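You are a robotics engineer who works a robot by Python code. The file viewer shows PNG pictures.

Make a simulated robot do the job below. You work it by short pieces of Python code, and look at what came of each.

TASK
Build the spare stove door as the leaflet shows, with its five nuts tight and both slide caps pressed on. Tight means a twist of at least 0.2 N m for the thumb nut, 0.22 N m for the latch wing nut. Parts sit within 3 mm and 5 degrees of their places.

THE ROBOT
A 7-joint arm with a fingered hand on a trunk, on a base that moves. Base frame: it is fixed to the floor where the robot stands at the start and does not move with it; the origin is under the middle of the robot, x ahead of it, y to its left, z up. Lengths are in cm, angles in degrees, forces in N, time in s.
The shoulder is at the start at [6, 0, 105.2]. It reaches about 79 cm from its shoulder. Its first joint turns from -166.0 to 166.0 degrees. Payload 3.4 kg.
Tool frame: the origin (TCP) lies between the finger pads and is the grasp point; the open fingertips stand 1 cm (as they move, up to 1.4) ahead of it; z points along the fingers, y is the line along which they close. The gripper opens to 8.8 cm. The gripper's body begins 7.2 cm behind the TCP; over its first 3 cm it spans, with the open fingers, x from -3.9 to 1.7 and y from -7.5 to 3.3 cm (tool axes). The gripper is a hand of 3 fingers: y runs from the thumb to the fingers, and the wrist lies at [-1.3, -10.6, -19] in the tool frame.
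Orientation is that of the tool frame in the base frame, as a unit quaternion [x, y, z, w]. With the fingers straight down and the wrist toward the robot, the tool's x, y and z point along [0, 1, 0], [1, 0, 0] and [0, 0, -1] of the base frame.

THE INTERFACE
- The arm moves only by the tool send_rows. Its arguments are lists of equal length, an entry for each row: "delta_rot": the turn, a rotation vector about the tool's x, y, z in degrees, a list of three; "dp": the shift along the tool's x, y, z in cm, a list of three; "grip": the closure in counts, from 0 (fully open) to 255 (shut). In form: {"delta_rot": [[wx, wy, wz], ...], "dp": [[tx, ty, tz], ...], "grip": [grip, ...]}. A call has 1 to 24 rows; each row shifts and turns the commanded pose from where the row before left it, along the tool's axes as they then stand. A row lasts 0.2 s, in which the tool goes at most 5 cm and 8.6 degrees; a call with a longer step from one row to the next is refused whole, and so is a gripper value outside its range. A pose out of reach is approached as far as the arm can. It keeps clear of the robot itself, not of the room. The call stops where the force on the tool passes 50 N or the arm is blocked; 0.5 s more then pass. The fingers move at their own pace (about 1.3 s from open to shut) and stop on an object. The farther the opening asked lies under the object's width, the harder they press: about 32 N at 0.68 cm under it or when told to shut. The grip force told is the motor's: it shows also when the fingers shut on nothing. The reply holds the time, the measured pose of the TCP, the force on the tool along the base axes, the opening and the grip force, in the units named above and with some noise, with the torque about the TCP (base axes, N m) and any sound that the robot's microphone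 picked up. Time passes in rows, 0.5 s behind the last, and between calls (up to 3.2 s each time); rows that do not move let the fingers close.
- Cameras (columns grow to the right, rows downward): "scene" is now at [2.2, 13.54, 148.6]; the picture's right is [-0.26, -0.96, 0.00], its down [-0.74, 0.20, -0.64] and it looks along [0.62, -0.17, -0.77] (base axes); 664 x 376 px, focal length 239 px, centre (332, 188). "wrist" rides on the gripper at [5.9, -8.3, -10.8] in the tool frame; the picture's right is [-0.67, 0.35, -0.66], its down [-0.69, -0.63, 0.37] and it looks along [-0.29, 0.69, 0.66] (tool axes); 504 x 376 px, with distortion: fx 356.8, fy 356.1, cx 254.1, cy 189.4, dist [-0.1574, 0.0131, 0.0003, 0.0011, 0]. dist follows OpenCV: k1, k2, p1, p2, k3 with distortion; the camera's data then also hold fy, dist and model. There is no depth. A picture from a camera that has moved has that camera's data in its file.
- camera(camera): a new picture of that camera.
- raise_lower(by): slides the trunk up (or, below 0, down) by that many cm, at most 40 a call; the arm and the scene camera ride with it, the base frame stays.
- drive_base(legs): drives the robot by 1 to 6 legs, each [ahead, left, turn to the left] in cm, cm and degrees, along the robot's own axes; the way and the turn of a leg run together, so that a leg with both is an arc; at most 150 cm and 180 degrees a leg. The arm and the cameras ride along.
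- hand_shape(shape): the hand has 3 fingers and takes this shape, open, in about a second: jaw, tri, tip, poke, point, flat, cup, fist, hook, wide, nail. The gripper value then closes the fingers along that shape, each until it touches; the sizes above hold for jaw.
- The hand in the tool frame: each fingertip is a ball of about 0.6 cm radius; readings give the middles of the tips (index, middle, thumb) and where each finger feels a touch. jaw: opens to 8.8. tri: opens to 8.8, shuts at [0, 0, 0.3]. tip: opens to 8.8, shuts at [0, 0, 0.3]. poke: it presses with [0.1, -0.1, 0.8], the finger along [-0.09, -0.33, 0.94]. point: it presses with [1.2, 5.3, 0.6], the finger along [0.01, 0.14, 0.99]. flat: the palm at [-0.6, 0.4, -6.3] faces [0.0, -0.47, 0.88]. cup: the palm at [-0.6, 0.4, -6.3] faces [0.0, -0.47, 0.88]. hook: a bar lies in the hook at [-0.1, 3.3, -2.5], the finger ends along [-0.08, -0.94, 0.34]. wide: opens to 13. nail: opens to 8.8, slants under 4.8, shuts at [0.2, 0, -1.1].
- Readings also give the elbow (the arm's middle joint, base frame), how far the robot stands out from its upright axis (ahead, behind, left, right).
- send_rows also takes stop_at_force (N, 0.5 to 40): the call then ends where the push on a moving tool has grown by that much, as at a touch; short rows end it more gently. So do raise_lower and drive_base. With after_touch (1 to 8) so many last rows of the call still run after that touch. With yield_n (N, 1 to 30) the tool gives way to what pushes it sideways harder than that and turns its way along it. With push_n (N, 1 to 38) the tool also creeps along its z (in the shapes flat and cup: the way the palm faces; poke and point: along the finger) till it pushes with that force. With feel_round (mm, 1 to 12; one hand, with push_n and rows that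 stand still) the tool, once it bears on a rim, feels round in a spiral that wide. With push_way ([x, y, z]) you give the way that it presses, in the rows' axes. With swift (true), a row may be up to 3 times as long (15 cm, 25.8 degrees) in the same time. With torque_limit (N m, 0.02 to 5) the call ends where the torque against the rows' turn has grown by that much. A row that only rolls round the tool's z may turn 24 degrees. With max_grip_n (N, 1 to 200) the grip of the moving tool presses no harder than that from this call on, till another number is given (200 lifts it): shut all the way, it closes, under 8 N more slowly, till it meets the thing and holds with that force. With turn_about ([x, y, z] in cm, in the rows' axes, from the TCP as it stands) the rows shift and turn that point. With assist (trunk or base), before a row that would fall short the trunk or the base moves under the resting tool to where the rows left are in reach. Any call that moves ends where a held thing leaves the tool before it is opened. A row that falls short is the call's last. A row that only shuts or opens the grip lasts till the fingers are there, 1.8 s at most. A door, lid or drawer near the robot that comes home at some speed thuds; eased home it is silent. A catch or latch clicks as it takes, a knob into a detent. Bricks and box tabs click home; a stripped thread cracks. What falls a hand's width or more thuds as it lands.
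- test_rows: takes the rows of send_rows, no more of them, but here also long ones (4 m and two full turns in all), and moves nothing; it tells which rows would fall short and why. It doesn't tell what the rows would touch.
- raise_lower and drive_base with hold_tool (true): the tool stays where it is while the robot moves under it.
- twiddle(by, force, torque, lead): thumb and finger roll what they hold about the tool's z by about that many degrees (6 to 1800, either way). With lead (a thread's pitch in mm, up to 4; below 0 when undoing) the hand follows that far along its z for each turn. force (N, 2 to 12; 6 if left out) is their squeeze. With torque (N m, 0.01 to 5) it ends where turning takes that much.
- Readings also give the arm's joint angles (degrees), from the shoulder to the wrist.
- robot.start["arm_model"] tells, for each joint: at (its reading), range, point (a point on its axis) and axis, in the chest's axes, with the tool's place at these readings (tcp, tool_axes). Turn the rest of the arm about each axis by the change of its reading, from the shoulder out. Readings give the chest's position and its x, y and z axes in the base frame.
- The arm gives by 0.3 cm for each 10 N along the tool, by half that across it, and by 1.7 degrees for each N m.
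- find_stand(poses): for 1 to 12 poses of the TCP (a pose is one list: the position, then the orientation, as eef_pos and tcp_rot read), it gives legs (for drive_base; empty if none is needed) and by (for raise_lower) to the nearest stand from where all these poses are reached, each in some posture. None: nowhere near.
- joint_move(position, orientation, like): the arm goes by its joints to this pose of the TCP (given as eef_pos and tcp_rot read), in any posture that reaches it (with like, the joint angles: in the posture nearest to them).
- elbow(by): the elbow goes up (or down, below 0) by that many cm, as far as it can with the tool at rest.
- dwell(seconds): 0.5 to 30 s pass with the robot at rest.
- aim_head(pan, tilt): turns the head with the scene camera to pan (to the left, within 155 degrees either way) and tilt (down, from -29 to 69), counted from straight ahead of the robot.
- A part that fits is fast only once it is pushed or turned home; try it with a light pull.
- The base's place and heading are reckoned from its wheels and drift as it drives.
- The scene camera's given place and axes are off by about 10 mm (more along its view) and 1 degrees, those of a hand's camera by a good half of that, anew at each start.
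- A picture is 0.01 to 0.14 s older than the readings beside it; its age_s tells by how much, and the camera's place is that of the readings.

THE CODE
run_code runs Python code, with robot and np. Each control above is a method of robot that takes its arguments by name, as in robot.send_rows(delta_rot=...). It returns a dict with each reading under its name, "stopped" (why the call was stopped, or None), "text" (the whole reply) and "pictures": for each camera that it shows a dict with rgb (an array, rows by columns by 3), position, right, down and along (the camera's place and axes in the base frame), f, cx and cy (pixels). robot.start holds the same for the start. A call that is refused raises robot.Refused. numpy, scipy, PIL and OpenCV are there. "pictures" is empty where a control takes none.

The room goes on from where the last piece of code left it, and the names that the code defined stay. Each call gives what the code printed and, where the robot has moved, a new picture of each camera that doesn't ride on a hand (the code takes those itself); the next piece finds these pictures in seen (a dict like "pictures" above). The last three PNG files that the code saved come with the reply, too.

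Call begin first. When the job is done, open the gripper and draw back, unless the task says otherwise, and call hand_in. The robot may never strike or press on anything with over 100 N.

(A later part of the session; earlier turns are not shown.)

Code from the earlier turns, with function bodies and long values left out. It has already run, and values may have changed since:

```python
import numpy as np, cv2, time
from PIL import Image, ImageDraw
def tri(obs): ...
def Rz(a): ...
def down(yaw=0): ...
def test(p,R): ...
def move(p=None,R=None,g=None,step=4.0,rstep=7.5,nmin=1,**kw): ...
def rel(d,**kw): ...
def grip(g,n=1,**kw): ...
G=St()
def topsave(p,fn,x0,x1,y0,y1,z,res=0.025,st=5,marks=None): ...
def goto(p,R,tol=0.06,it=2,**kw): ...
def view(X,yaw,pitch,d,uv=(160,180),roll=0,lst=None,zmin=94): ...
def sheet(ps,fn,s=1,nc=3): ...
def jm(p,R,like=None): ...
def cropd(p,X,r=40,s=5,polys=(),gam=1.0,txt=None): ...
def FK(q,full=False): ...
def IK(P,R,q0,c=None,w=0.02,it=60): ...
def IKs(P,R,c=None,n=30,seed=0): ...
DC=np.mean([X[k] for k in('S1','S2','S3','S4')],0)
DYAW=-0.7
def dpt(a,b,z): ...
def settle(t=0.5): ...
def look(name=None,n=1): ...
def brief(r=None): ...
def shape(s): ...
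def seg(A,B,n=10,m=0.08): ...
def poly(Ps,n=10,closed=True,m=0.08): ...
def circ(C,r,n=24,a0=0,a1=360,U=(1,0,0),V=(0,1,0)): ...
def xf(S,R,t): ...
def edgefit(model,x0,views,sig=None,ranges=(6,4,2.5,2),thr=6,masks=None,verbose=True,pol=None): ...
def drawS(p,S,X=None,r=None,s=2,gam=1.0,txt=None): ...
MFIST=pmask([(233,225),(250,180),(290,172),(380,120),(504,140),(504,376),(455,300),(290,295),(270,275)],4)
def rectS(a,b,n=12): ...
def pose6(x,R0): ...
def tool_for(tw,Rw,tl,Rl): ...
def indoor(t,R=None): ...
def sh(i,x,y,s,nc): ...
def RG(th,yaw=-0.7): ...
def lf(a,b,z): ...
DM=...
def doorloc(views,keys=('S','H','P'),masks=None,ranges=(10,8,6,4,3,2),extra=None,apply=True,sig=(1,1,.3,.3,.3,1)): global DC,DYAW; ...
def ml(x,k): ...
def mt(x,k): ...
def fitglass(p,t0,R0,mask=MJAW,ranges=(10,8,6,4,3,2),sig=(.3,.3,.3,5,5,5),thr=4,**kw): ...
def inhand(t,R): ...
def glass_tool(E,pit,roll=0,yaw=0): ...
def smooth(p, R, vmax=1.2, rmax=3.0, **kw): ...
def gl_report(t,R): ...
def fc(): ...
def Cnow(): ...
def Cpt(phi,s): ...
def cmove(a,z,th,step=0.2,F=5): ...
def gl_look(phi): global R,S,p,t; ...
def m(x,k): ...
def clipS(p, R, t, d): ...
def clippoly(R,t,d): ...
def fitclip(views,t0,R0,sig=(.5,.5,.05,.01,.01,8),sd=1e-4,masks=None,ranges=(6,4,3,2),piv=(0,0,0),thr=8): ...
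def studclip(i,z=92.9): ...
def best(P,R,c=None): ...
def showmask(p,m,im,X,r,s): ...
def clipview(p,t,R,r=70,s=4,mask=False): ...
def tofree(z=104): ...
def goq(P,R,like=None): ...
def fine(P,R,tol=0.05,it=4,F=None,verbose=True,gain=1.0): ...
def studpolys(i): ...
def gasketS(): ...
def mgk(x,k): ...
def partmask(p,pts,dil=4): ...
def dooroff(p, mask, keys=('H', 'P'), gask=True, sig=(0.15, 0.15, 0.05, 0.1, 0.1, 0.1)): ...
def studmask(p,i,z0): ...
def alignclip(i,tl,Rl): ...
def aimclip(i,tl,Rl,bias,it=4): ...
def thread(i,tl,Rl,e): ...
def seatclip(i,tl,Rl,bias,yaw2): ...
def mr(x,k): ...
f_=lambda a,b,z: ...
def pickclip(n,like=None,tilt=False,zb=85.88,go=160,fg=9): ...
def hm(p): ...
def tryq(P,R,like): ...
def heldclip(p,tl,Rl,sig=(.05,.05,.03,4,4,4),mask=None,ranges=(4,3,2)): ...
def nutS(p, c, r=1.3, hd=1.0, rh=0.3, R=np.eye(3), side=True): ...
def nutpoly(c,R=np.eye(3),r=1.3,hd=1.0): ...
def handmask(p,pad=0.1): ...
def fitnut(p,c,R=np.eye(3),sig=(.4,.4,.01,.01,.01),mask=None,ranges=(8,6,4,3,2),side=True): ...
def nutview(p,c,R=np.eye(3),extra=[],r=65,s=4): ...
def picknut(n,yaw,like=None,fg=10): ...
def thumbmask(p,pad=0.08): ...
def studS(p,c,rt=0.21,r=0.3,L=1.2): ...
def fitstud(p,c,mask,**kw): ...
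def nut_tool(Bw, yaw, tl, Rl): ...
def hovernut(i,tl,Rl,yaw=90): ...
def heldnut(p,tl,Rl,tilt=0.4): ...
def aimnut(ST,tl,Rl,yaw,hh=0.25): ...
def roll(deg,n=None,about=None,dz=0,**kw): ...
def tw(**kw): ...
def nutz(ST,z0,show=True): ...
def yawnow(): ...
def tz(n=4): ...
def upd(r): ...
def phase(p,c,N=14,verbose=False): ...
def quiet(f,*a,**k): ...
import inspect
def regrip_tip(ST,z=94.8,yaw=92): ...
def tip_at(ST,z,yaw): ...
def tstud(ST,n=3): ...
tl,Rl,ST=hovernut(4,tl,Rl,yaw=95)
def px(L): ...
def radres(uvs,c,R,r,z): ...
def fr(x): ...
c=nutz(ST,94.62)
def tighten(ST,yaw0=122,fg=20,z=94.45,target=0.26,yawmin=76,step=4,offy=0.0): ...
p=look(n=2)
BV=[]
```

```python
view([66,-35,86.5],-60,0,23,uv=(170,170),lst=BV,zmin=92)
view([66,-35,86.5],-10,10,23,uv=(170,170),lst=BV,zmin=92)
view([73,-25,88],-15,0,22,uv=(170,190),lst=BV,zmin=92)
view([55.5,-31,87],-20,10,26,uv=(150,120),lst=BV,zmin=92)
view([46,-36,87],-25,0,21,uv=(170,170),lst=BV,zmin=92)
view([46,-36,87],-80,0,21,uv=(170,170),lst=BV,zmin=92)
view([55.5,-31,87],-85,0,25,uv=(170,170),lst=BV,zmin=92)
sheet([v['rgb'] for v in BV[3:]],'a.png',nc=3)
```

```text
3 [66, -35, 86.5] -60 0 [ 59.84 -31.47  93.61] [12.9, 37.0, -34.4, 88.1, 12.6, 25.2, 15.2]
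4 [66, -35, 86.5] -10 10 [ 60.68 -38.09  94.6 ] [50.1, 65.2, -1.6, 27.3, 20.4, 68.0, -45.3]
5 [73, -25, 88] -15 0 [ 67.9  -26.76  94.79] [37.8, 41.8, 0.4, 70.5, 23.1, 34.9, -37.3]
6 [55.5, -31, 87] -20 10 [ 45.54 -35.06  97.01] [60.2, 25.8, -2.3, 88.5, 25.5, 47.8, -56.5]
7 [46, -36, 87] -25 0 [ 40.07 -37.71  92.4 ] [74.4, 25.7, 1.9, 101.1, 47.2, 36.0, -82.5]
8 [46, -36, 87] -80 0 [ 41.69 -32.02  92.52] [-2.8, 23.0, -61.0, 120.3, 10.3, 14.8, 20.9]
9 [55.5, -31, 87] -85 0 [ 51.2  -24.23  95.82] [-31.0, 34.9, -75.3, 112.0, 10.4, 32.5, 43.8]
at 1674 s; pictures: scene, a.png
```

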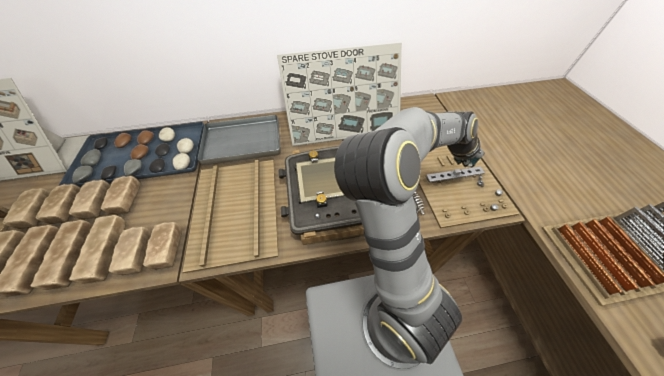

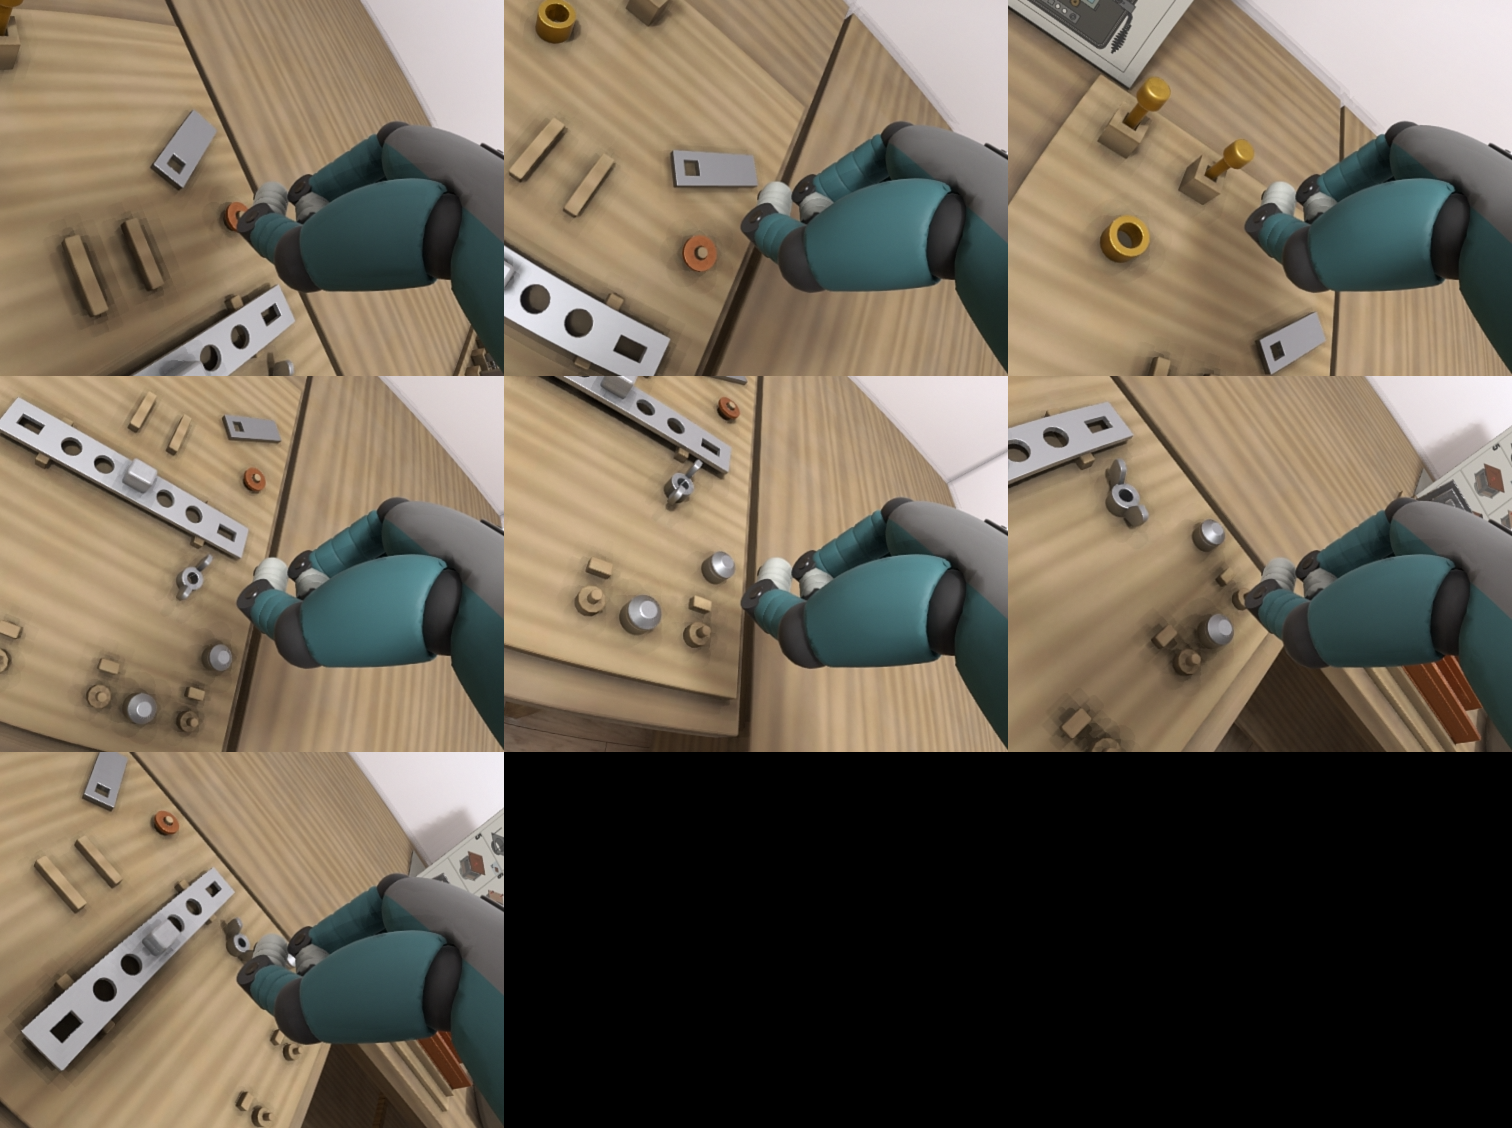

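```python
def T3(*obs):
    r=tri([(BV[i],uv) for i,uv in obs]); print(r); return r[0] if isinstance(r,tuple) else r
h1=T3((0,(117,133)),(1,(129,160)),(6,(72,70)),(9,(104,237)))
h4=T3((0,(230,216)),(6,(194,138)),(9,(194,155)))
kn=T3((0,(183,168)),(1,(208,169)),(6,(141,95)),(9,(160,178)))
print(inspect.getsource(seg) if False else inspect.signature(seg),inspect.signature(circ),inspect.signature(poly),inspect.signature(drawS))
topsave(BV[6],'a.png',52,60,-41,-18,h1[2],res=0.02,st=1)
```

```text
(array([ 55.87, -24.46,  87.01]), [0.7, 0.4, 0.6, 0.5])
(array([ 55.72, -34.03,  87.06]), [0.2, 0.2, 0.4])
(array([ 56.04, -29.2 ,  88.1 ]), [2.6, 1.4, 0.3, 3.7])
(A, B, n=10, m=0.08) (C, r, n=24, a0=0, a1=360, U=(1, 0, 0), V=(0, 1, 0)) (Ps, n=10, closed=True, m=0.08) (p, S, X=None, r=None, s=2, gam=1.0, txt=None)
at 1674 s; pictures: a.png
```

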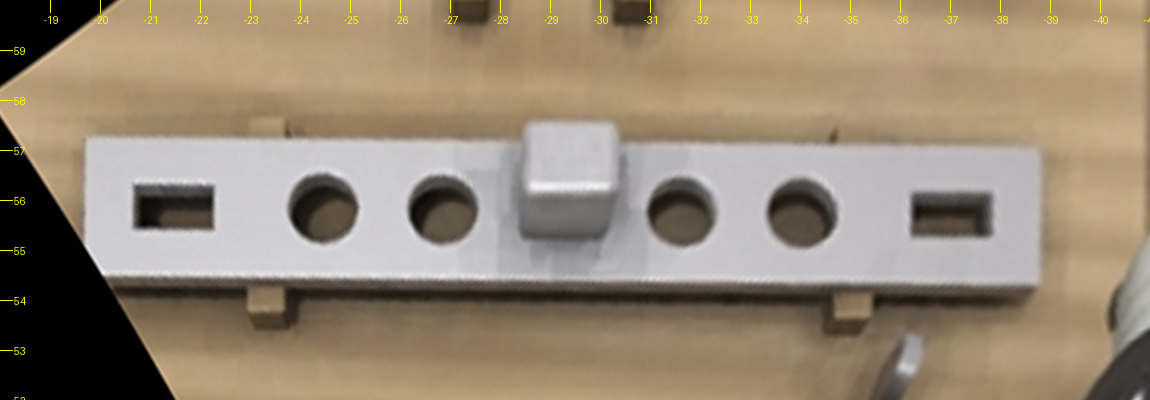

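```python
def slideS(p,c,R,a=1.39,b=9.55,th=0.4,sa=0.45,sb=0.8,rh=0.7,side=True):
    # c: centre of top face; local x across, y along
    S=[rectS(a,b,10)]
    for y in (-4.8,-2.4,2.4,4.8): S.append(circ([0,y,0],rh,12))
    for y in (-7.8,7.8): S.append(xf(rectS(sa,sb,3),np.eye(3),np.array([0,y,0])))
    return xf(np.concatenate(S),R,c)
vs=[BV[i] for i in (0,1,4,6,9)]
c0=np.array([55.8,-29.25,87.03]); R0=Rz(-0.7)
def m(x,k): return slideS(vs[k],c0+x[:3],pose6(np.r_[0,0,0,0,0,x[3]],R0),1.39+x[4],9.55+x[5],0.4,0.45+x[6],0.8+x[7],0.7+x[8])
def knobmask(p,c,R):
    P=np.array([[sx*0.75,sy*1.05,z] for sx in(-1,1) for sy in(-1,1) for z in (0,1.6)])@R.T+c
    return partmask(p,[P],2)
x=edgefit(m,np.zeros(9),vs,masks=[MFIST|knobmask(v,c0,R0) for v in vs],thr=15,ranges=(3,2,2),sig=[.3,.3,.3,2,.1,.1,.1,.1,.1])
SLC=c0+x[:3]; SLR=pose6(np.r_[0,0,0,0,0,x[3]],R0); print(SLC,x)
def box(c,R,a,b,z0,z1): 
    return [np.array([[-a,-b,z],[a,-b,z],[a,b,z],[-a,b,z]])@R.T+c for z in (z0,z1)]
sheet([cropd(v,SLC+[0,0,0.5],45,6,box(SLC,SLR,0.6,0.9,0,1.4)+box(SLC,SLR,1.39,9.55,-0.4,0),0.9) for v in (BV[0],BV[1],BV[6],BV[9])],'a.png',nc=2)
```

```text
fit [0.03, 0.01, -0.03, 0.17, 0.01, 0.02, -0.01, -0.01, -0.02] n 408 med 0.32 inl 401
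[ 55.83 -29.24  87.  ] [ 0.03  0.01 -0.03  0.17  0.01  0.02 -0.01 -0.01 -0.02]
at 1674 s; pictures: a.png
```

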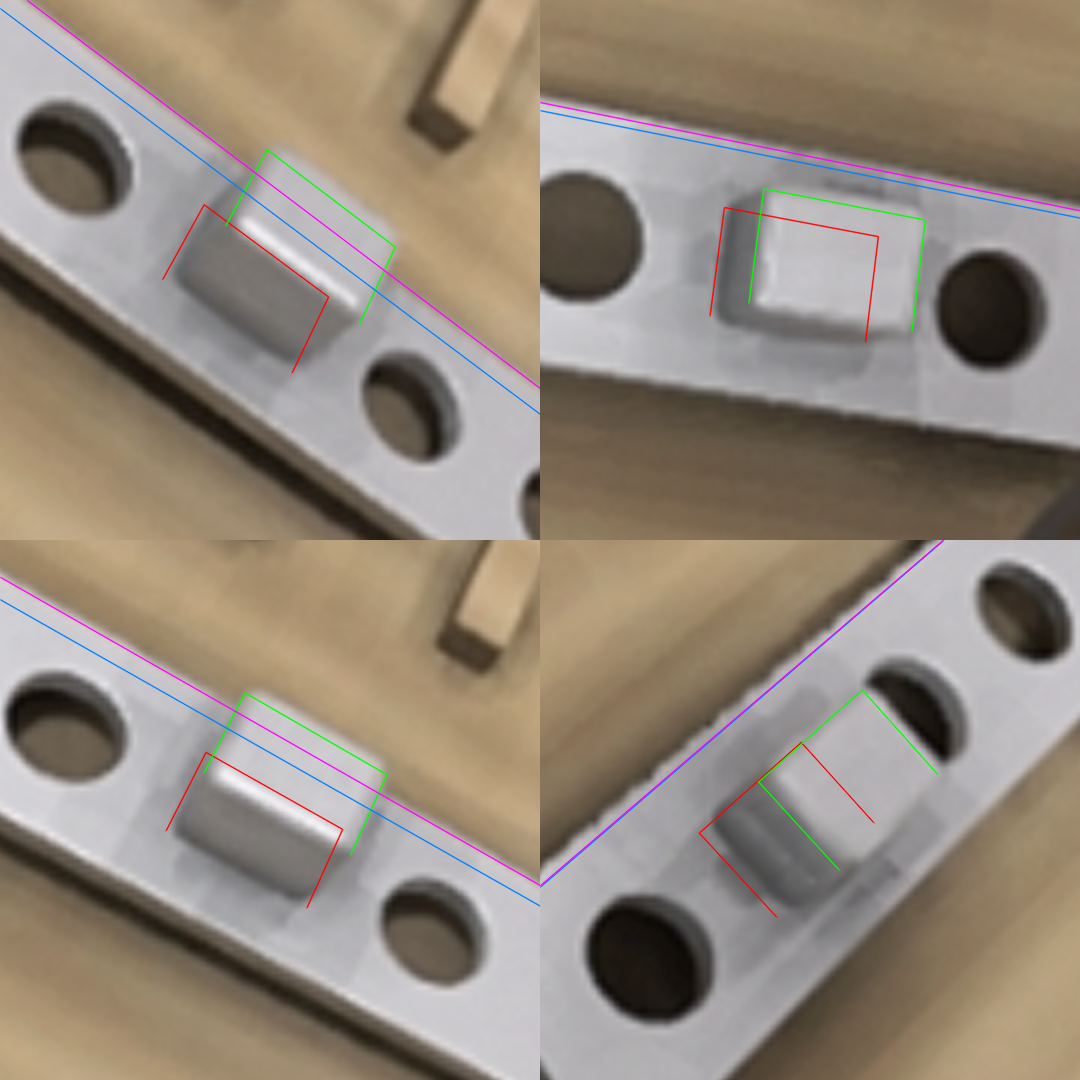

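```python
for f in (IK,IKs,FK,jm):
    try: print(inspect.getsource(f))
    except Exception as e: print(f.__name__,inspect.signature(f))
SLW=dpt(-12.4,0,91.8); print(SLW)
for bx,by,bz in ((11.5,5.1,105.15),(4,-3,105.15),(0,-3,105.15),(0,-8,105.15),(0,-3,110),(4,-8,110),(4,-8,98)):
    c=np.array([bx,by,bz]); print(c,best(SLC+[0,0,1.1],down(-0.5),c),best(SLW+[0,0,1.1],down(-0.7),c))
```

```text
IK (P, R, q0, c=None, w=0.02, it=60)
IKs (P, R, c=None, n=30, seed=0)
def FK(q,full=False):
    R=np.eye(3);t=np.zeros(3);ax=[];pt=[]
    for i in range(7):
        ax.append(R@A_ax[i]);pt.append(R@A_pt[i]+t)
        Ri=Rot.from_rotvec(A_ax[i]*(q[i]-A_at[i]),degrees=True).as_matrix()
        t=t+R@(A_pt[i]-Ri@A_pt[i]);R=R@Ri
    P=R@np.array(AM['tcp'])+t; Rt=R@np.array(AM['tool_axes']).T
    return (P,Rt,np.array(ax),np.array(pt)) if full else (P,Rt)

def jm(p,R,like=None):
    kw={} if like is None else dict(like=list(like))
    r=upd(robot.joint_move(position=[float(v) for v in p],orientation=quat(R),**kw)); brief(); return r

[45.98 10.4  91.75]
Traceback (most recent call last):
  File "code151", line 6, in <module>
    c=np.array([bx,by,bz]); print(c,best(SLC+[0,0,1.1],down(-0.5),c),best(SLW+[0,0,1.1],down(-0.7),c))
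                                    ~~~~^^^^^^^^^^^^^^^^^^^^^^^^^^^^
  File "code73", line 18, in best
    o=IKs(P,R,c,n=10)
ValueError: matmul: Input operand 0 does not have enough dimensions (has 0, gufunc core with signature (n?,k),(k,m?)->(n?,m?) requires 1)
at 1674 s; pictures: none, as the robot has not moved
```

```python
def bestat(P,R,ch):
    return best(np.array(P)-(np.array(ch)-np.array(G.r['chest position'])),R)
for ch in ((11.5,5.1,105.15),(4,-3,105.15),(0,-3,105.15),(0,-8,105.15),(0,-3,110),(4,-8,110),(4,-8,98)):
    print(ch,bestat(SLC+[0,0,1.1],down(-0.5),ch),bestat(SLW+[0,0,1.1],down(-0.7),ch))
```

```text
(11.5, 5.1, 105.15) (56, array([ 44.,  38., -11.,  91.,  58.,  42., -92.]), array([ 31.,  -8., 124.])) None
(4, -3, 105.15) (55, array([ 32.,  37.,  -8.,  92.,  56.,  32., -80.]), array([ 33.,  -5., 124.])) (13, array([ 15.,   0.,  41., 134., -54.,  19.,  74.]), array([ 21.,   7., 131.]))
(0, -3, 105.15) (66, array([ 30.,  43.,  -8.,  81.,  49.,  33., -70.]), array([ 35.,  -5., 122.])) (21, array([-12.,   7.,  11., 126., -51.,  19.,  68.]), array([ 24.,   7., 131.]))
(0, -8, 105.15) (57, array([ 24.,  38.,  -8.,  90.,  52.,  27., -70.]), array([ 35.,  -3., 124.])) (27, array([-20.,  11.,  11., 120., -54.,  25.,  76.]), array([ 25.,   9., 130.]))
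(0, -3, 110) (66, array([ 34.,  49.,  -1.,  81.,  51.,  27., -76.]), array([ 36.,  -7., 120.])) (20, array([-18.,  15.,   5., 127., -78.,  15.,  96.]), array([ 27.,   8., 130.]))
(4, -8, 110) (46, array([ 35.,  38.,   3., 101.,  63.,  19., -90.]), array([ 33.,  -5., 124.])) (17, array([-20.,  13.,  14., 130., -78.,  23., 105.]), array([ 26.,   9., 130.]))
(4, -8, 98) (49, array([ 48.,  24.,  18.,  98.,  24.,  29., -51.]), array([ 28.,  -4., 128.])) (24, array([-27.,  -4.,   7., 123., -36.,  35.,  60.]), array([ 19.,   6., 131.]))
at 1674 s; pictures: none, as the robot has not moved
```

```python
tofree(106)
tryq(np.array([55,-22,108.]),down(-20),np.array([40,15,0,95,20,45,-40.]))
r=upd(robot.drive_base(legs=[[-11.5,-6,0]])); print(r['robot x, y, heading'],r['stopped'],G.p)
print(DM.keys(),{k:np.round(v,2).tolist() for k,v in DM.items()})
```

```text
want [ 41.   5.  -2.  99.  20.  43. -33.] 0.0
p [ 55.05 -22.03 107.94] | ft_force: [-0.6, -0.7, -0.5] | torque: [0.02, 0.03, 0.02] | finger_gap: 0.0 | finger_force: 0.1 | fingertips: [[0.48, -0.5, -4.87], [-0.79, -0.57, -4.82], [1.61, 1.56, -1.6]] | joint angles: [33.1, 4.9, -10.1, 98.7, 21.2, 43.6, -33.9]
(chest moved) [-11.58  -6.12   0.2 ]
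[-0.31, -0.55, 0.4] None [ 43.51 -28.07 108.14]
dict_keys(['S', 'H', 'P']) {'S': [[-8.4, -6.0, 94.67, 0.21], [-8.4, 6.0, 94.67, 0.21], [8.4, -6.0, 94.67, 0.21], [8.4, 6.0, 94.67, 0.21]], 'H': [[-12.4, 4.8, 91.39, 0.71], [-12.4, 2.4, 91.39, 0.71], [-12.4, -2.4, 91.39, 0.71], [-12.4, -4.8, 91.39, 0.71]], 'P': [[-12.4, 7.8, 92.73, 0.28], [-12.4, -7.8, 92.73, 0.28]]}
at 1680 s; pictures: scene
```

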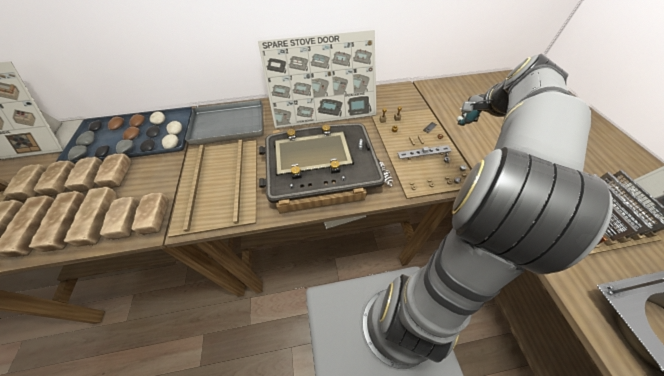

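```python
DV=[]
tgt=dpt(-12.4,0,92)
move([44,-5,108],down(0),step=3.5); print(G.q)
view(tgt,0,15,25,uv=(170,160),lst=DV,zmin=99)
view(tgt+[0,-3,0],45,0,23,uv=(170,170),lst=DV,zmin=99)
view(tgt+[0,3,0],-30,10,24,uv=(170,170),lst=DV,zmin=99)
view(tgt+[0,-6,0],0,0,22,uv=(170,170),lst=DV,zmin=98)
DCo,DYo=DC.copy(),DYAW
S=doorloc(DV,keys=('H','P'),sig=(1,1,.2,.1,.1,1))
sheet([drawS(v,S,s=1) for v in DV],'a.png',nc=2); print(DC-DCo,DYAW-DYo)
```

```text
[ 18.9 -14.4   6.7 119.4  13.6  39.1 -19.6]
0 [45.98 10.4  91.95] 0 15 [ 40.63   6.29 102.11] [15.7, -8.8, 24.9, 119.8, 0.2, 46.7, 9.8]
1 [45.98  7.4  91.95] 45 0 [44.59  0.53 99.19] [15.1, 1.9, 2.5, 119.1, 44.6, 46.6, -85.6]
2 [45.98 13.4  91.95] -30 10 [ 39.76  12.88 100.74] [34.6, -8.1, 62.1, 119.0, -19.9, 51.8, 69.0]
3 [45.98  4.4  91.95] 0 0 [40.82  0.63 98.39] [10.7, -16.4, 10.0, 138.8, 8.2, 20.3, -7.0]
fit [-0.16, -0.13, 0.06, -0.57, 0.01, -0.27] n 272 med 0.43 inl 236
door [58.22 10.12  0.  ] -0.9710314276529859
[-0.16 -0.13  0.06] -0.2706588503583206
at 1692 s; pictures: scene, a.png
```

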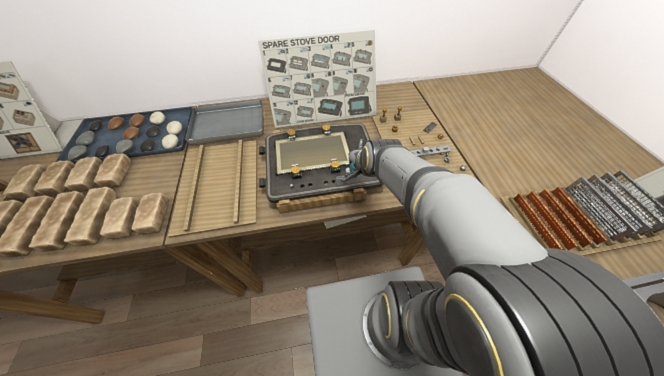

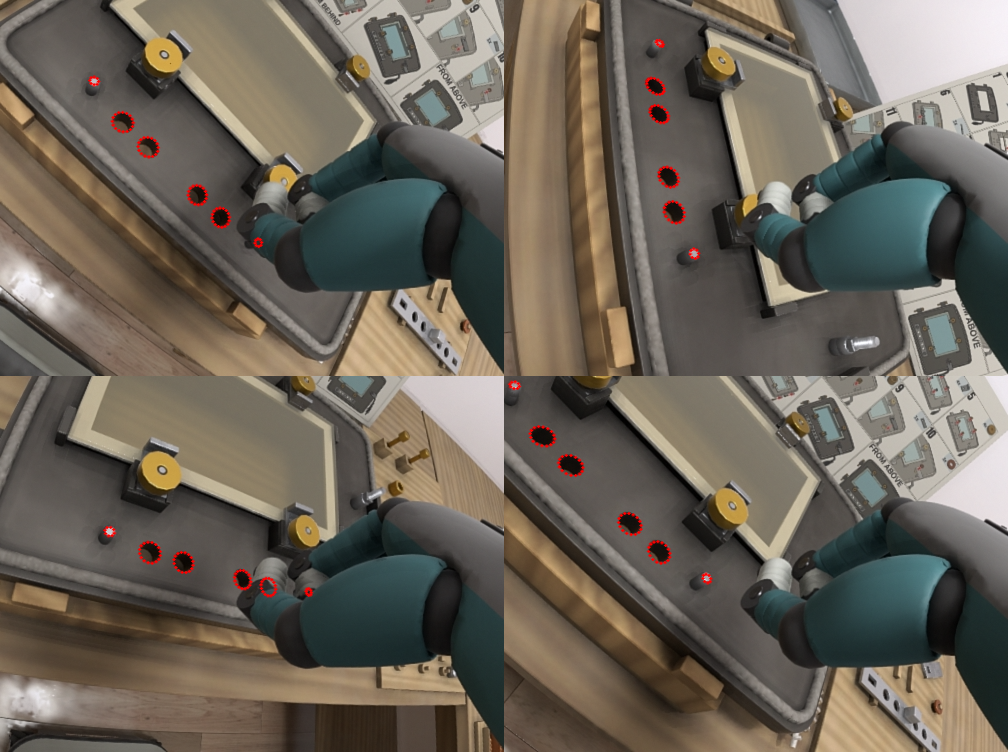

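```python
tofree(104); shape('tri')
Rt=down(-0.8); c=SLC+[-0.2,-0.1,0.05]
print(test(c+[0,0,12],Rt)[:60])
move(c+[0,0,14],Rt,g=170,step=3.5); goto(c+[0,0,4.5],Rt,it=1); print(G.q)
def fitslide(p,c,R,sig=(.4,.4,.05,.01,.01,1),ranges=(8,6,4,3,2),mask=None):
    ps=lambda x:(c+x[:3],pose6(x,R))
    x=edgefit(lambda x,k:slideS(p,*ps(x),1.40,9.57,0.4,0.44,0.79,0.68),np.zeros(6),[p],masks=[(handmask(p) if mask is None else mask)|knobmask(p,c,R)],thr=15,sig=sig,ranges=ranges)
    return ps(x)
p=look(n=2); c,R=fitslide(p,c,Rz(-0.8)); print(c,np.degrees(np.arctan2(R[1,0],R[0,0])))
drawS(p,slideS(p,c,R),s=2); Image.fromarray(drawS(p,slideS(p,c,R),s=2)).save('a.png')
```

```text
every row is in reach
fingertips at the last pose, as now be
[ 31.1  42.   -9.2  77.   45.9  38.4 -66.6]
fit [0.14, 0.08, -0.05, 0.0, 0.0, 0.36] n 72 med 0.19 inl 72
[ 55.77 -29.27  87.01] -0.4358983185297445
at 1700 s; pictures: scene, a.png
```

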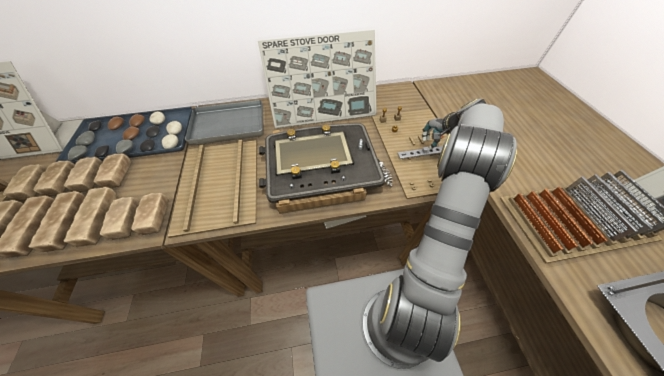

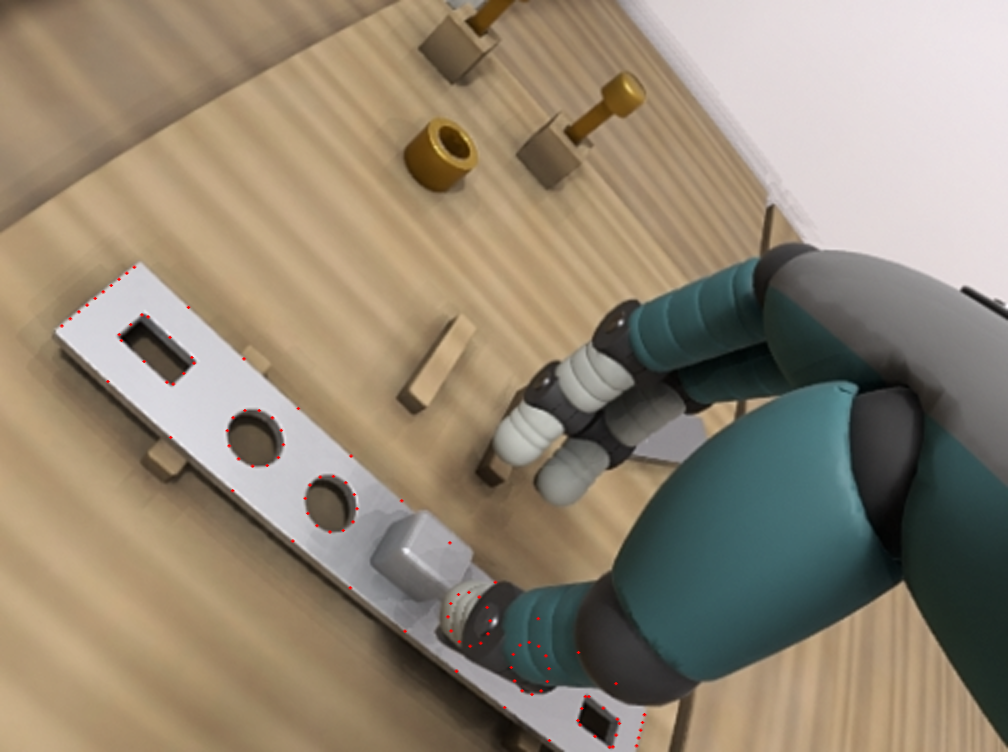

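```python
yw=np.degrees(np.arctan2(R[1,0],R[0,0])); Rt=down(yw); P=c+[0,0,1.15]-Rt@np.array([0,-0.03,0])
r=move(P+[0,0,0.1],Rt,step=0.5,stop_at_force=2.5); settle(); fine(P,Rt,it=3,tol=0.06)
p=look(); c,R=fitslide(p,c,R,ranges=(4,3,2)); print(inhand(c,R)[0])
grip(255,max_grip_n=12); brief()
p=look(); c,R=fitslide(p,c,R,sig=(.3,.3,.05,.5,.5,3)); tl,Rl=inhand(c,R); print(tl,Rl); a=drawS(p,slideS(p,c,R),s=1.5)
rel([0,0,2],step=0.5); settle(); brief(); p=look(); c,R=fitslide(p,G.p+G.R@tl,G.R@Rl,sig=(.2,.2,.1,2,2,3)); tl,Rl=inhand(c,R); print(tl,Rl)
sheet([a,drawS(p,slideS(p,c,R),s=1.5)],'a.png',nc=2)
```

```text
fine 2 err [-0.07 -0.    0.04] 0.17
fit [0.06, 0.06, 0.01, -0.0, -0.0, -0.01] n 70 med 0.17 inl 70
[0.06 0.09 1.17]
p [ 55.76 -29.28  88.16] | ft_force: [0.2, 0.8, 0.7] | mean force: [0.35, -0.32, 0.09] | torque: [0.01, -0.02, 0.01] | finger_gap: 0.97 | finger_force: 12.1 | fingertips: [[0.8, 0.9, 0.39], [-0.74, 0.89, 0.32], [-0.07, -1.29, 0.2]] | touch: [[0.72, 0.52, 0.4], [-0.75, 0.51, 0.35], [-0.04, -0.87, 0.19]] | joint angles: [33.0, 45.7, -6.5, 77.2, 48.0, 35.1, -70.8] | joints allow a turn about the tool's z of: [120.0, -40.0]
fit [-0.22, -0.02, 0.05, -0.05, 0.16, 0.04] n 77 med 0.18 inl 77
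[ 0.06 -0.18  1.16] [[-0.  1.  0.]
 [ 1.  0.  0.]
 [ 0.  0. -1.]]
p [ 55.81 -29.4   90.13] | ft_force: [0.2, 0.3, -1.3] | mean force: [0.1, 0.09, -1.37] | torque: [0.02, 0.0, 0.02] | finger_gap: 0.84 | finger_force: 12.2 | fingertips: [[0.8, 0.9, 0.39], [-0.74, 0.89, 0.32], [0.05, -1.27, 0.15]] | touch: [[0.71, 0.49, 0.38], [-0.69, 0.5, 0.28], [0.1, -0.9, 0.18]] | joint angles: [32.2, 43.9, -7.8, 76.4, 46.4, 37.3, -68.2]
fit [-0.0, 0.03, -0.01, -1.07, 0.13, -1.37] n 78 med 0.24 inl 75
[ 0.09 -0.18  1.16] [[-0.03  1.    0.02]
 [ 1.    0.03  0.01]
 [ 0.01  0.02 -1.  ]]
at 1712 s; pictures: scene, a.png
```

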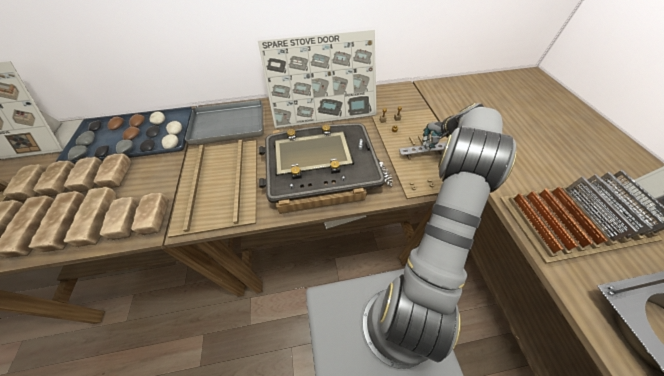

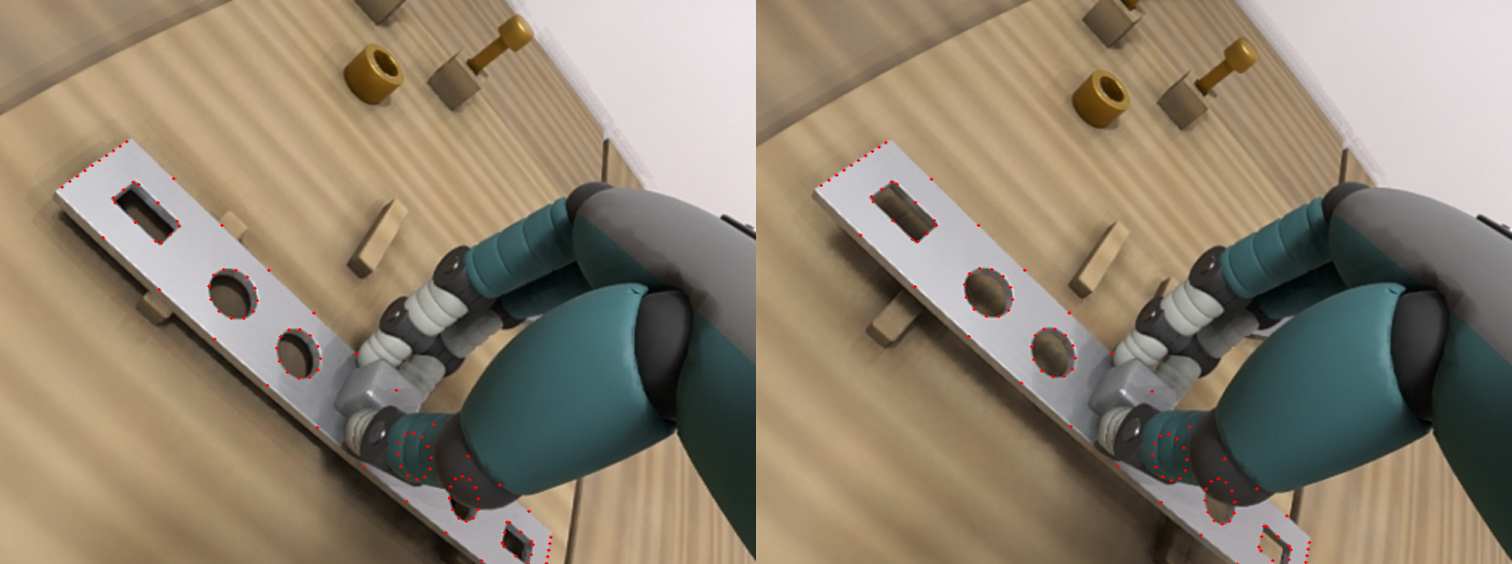

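```python
move(G.p+[0,0,12],G.R,step=1.5)
SLW=dpt(-12.4,0,91.79); SLRW=Rz(DYAW)
Pt,Rt=tool_for(SLW+[0,0,7],SLRW,tl,Rl); print(Pt,test(Pt,Rt)[:80])
move([48,-10,102],Rt,step=2); print(G.q); move(Pt+[0,0,1.5],Rt,step=2); print(G.q)
Pt,Rt=tool_for(SLW+[0,0,3.2],SLRW,tl,Rl); print(test(Pt,Rt)[:80]); move(Pt,Rt,step=1); settle(); print(G.q)
p=look(n=2); c,R=fitslide(p,G.p+G.R@tl,G.R@Rl,sig=(.2,.2,.1,2,2,3)); tl,Rl=inhand(c,R); print(tl,Rl); print(indoor(c,R))
Image.fromarray(drawS(p,slideS(p,c,R),s=2)).save('a.png')
```

```text
[46.   10.22 99.95] every row is in reach
fingertips at the last pose, as now bent (base frame): [[4
[ 10.9  -0.2  -8.5 115.8  25.   31.4 -36.9]
[  2.   -4.4  18.7 121.3 -17.   27.5  29.8]
every row is in reach
fingertips at the last pose, as now bent (base frame): [[4
[  2.5   1.   20.1 126.6 -31.5  18.8  44.5]
fit [-0.02, -0.01, -0.06, 0.26, 1.2, 0.48] n 78 med 0.12 inl 78
[ 0.07 -0.2   1.22] [[-0.02  1.    0.01]
 [ 1.    0.02  0.03]
 [ 0.03  0.02 -1.  ]]
(array([-12.45,  -0.05,  94.89]), array([0.38, 1.36, 0.52]))
at 1723 s; pictures: scene, a.png
```

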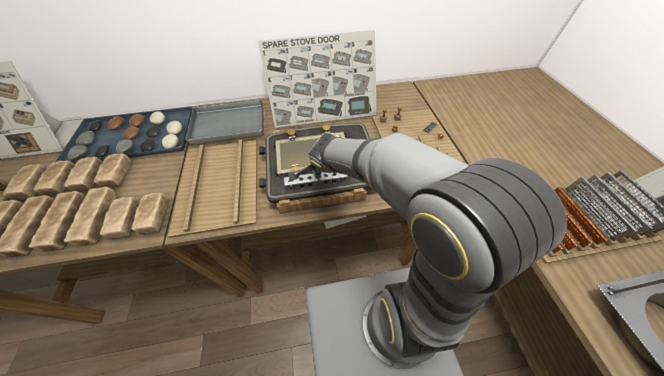

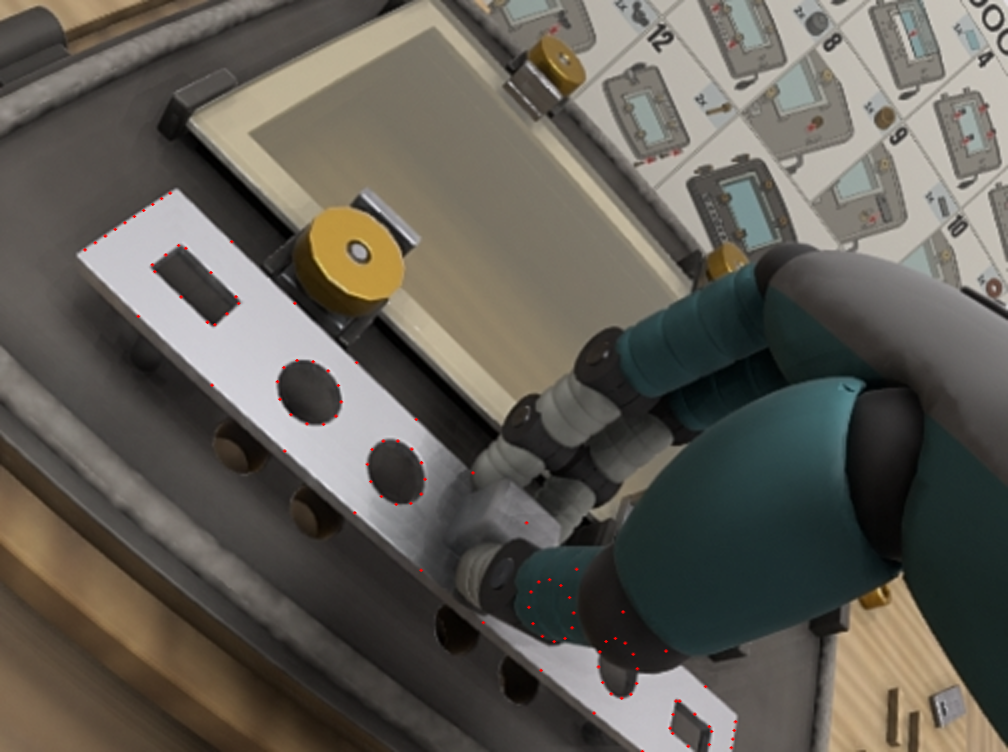

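```python
def slidemask(p,c,R,d=3): return partmask(p,box(c,R,1.4,9.57,-0.4,0),d)
NUTS=np.concatenate([circ([a,b,94.66],1.27,24) for a in(-8.4,8.4) for b in (-6,6)]+[circ([a,b,94.67],0.21,8) for a in(-8.4,) for b in (-6,6)])
mk=handmask(p)|slidemask(p,c,R)
S=doorloc([p],keys=('H',),extra=NUTS,masks=[mk],ranges=(4,3,2),apply=False,sig=(.3,.3,.1,.05,.05,.3))
a=drawS(p,S,s=2)
def aimslide(h,it=4,off=(0,0,0),dy=0):
    global tl,Rl,c,R,p
    for k in range(it):
        Pt,Rt=tool_for(SLW+[0,0,h]+np.array(off),Rz(DYAW+dy),tl,Rl); move(Pt,Rt,step=0.5,rstep=2); settle(); p=look()
        c,R=fitslide(p,G.p+G.R@tl,G.R@Rl,sig=(.2,.2,.05,1,1,2),ranges=(4,3,2)); tl,Rl=inhand(c,R); e=indoor(c-np.array(off),R); print(e)
        if abs(e[0][0]+12.4)<0.05 and abs(e[0][1])<0.1 and abs(e[1][2]-dy)<0.35 and abs(e[1][0])<0.7: break
Image.fromarray(a).save('a.png')
```

```text
fit [0.1, 0.15, -0.14, -0.0, 0.2, 0.63] n 105 med 0.44 inl 93
door [58.22 10.12  0.  ] -0.9710314276529859
at 1723 s; pictures: a.png
```

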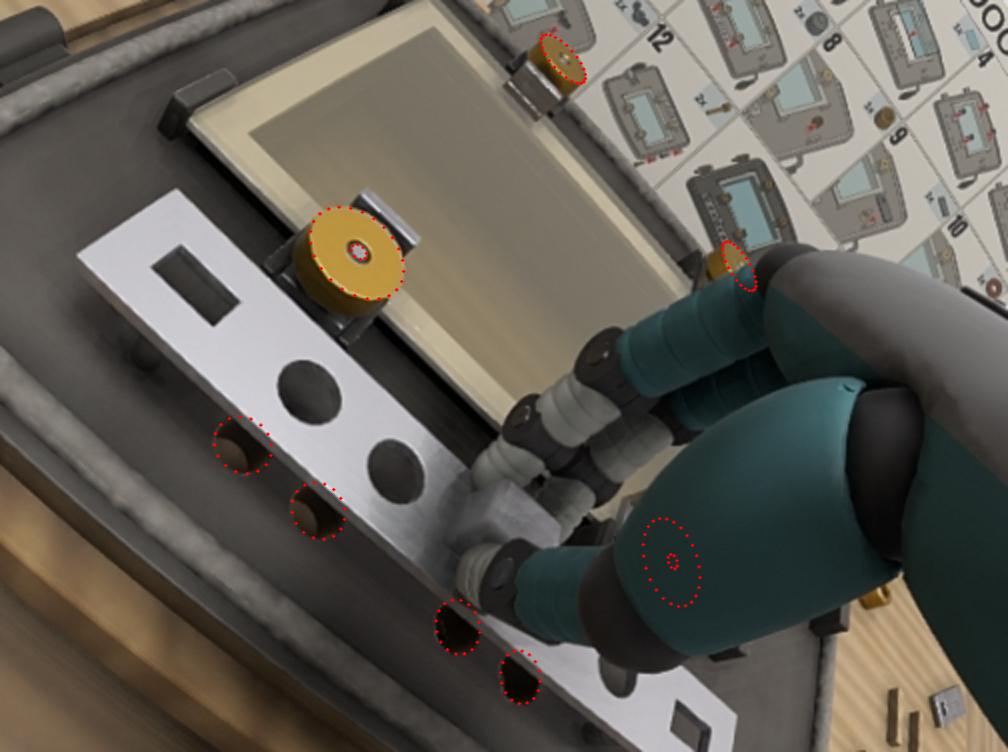

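```python
DYAW=-0.6; DC=dpt(0,0,0)*0+DC; DC[1]=DC[1]+12.4*np.radians(0.37)
SLW=dpt(-12.4,0,91.79); print(SLW)
aimslide(1.65,off=(0.04,0,0)); a=drawS(p,slideS(p,c,R),s=1.5)
z0=G.p[2]; r=rel([0,0,-1.9],step=0.15,stop_at_force=2.5); settle(); print(z0-G.p[2]); brief()
p=look(); c,R=fitslide(p,G.p+G.R@tl,G.R@Rl,sig=(.2,.2,.1,3,2,2),ranges=(6,4,3,2)); print(indoor(c,R),inhand(c,R)[0])
Image.fromarray(cv2.resize(p['rgb'],None,fx=2.5,fy=2.5,interpolation=cv2.INTER_CUBIC)).save('a.png')
```

```text
[45.82 10.33 91.79]
fit [0.01, -0.02, 0.06, 0.02, 0.13, 0.01] n 78 med 0.13 inl 78
(array([-12.41,   0.03,  93.51]), array([ 0.01, -0.02,  0.17]))
STOPPED: stopped in row 13: the force on the tool changed by as much as was asked; the commanded pose now lies on the row's line, as far along as the tool got
1.5019803872840782
p [46.13 10.21 93.18] | ft_force: [0.0, 0.2, -1.5] | mean force: [0.22, -0.17, -1.36] | torque: [0.0, -0.01, 0.0] | finger_gap: 0.51 | finger_force: 12.2 | fingertips: [[0.63, 0.63, 0.32], [-0.76, 0.67, 0.29], [0.05, -0.89, 0.23]] | touch: [[0.74, 0.6, 0.23], [-0.42, 0.59, 0.83], [0.03, -0.79, 0.27]] | joint angles: [-0.7, 5.1, 17.6, 129.1, -55.1, 14.3, 68.0]
fit [-0.08, -0.01, -0.16, 0.15, 4.72, 0.33] n 85 med 0.13 inl 83
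(array([-12.32,  -0.06,  91.86]), array([0.14, 4.69, 0.37])) [ 0.04 -0.27  1.32]
at 1729 s; pictures: scene, a.png
```

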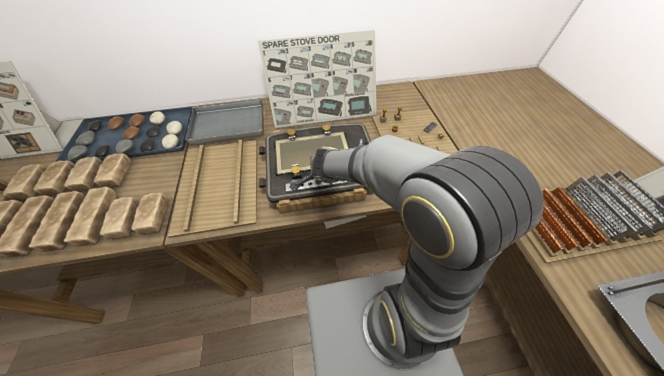

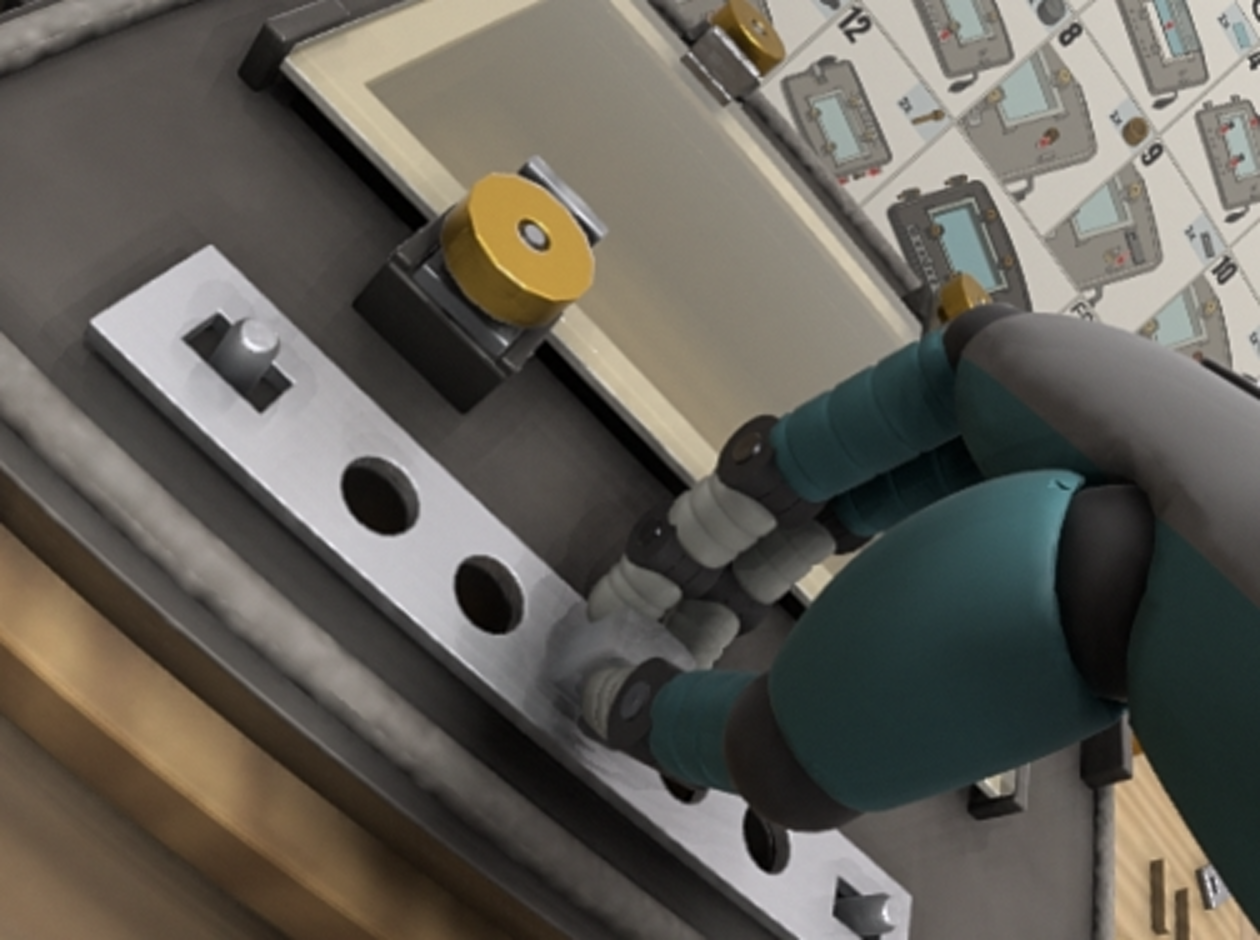

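```python
grip(160); rel([0,0,3],step=0.6); settle()
p=look(n=2); c,R=fitslide(p,dpt(-12.4,0,91.79),Rz(DYAW),sig=(.3,.3,.1,1,2,1),ranges=(5,4,3,2)); print(indoor(c,R))
S=doorloc([p],keys=('P',),extra=NUTS,masks=[handmask(p)],ranges=(4,3,2),apply=False,sig=(.3,.3,.1,.05,.05,.3))
Image.fromarray(cv2.resize(p['rgb'],None,fx=2.5,fy=2.5,interpolation=cv2.INTER_CUBIC)).save('a.png')
```

```text
fit [0.15, -0.0, -0.02, 0.04, -0.2, 0.14] n 67 med 0.12 inl 65
(array([-12.25,  -0.  ,  91.77]), array([ 0.04, -0.2 ,  0.14]))
fit [0.13, 0.03, -0.07, -0.0, 0.03, 0.15] n 70 med 0.38 inl 65
door [58.22 10.2   0.  ] -0.6
at 1733 s; pictures: scene, a.png
```

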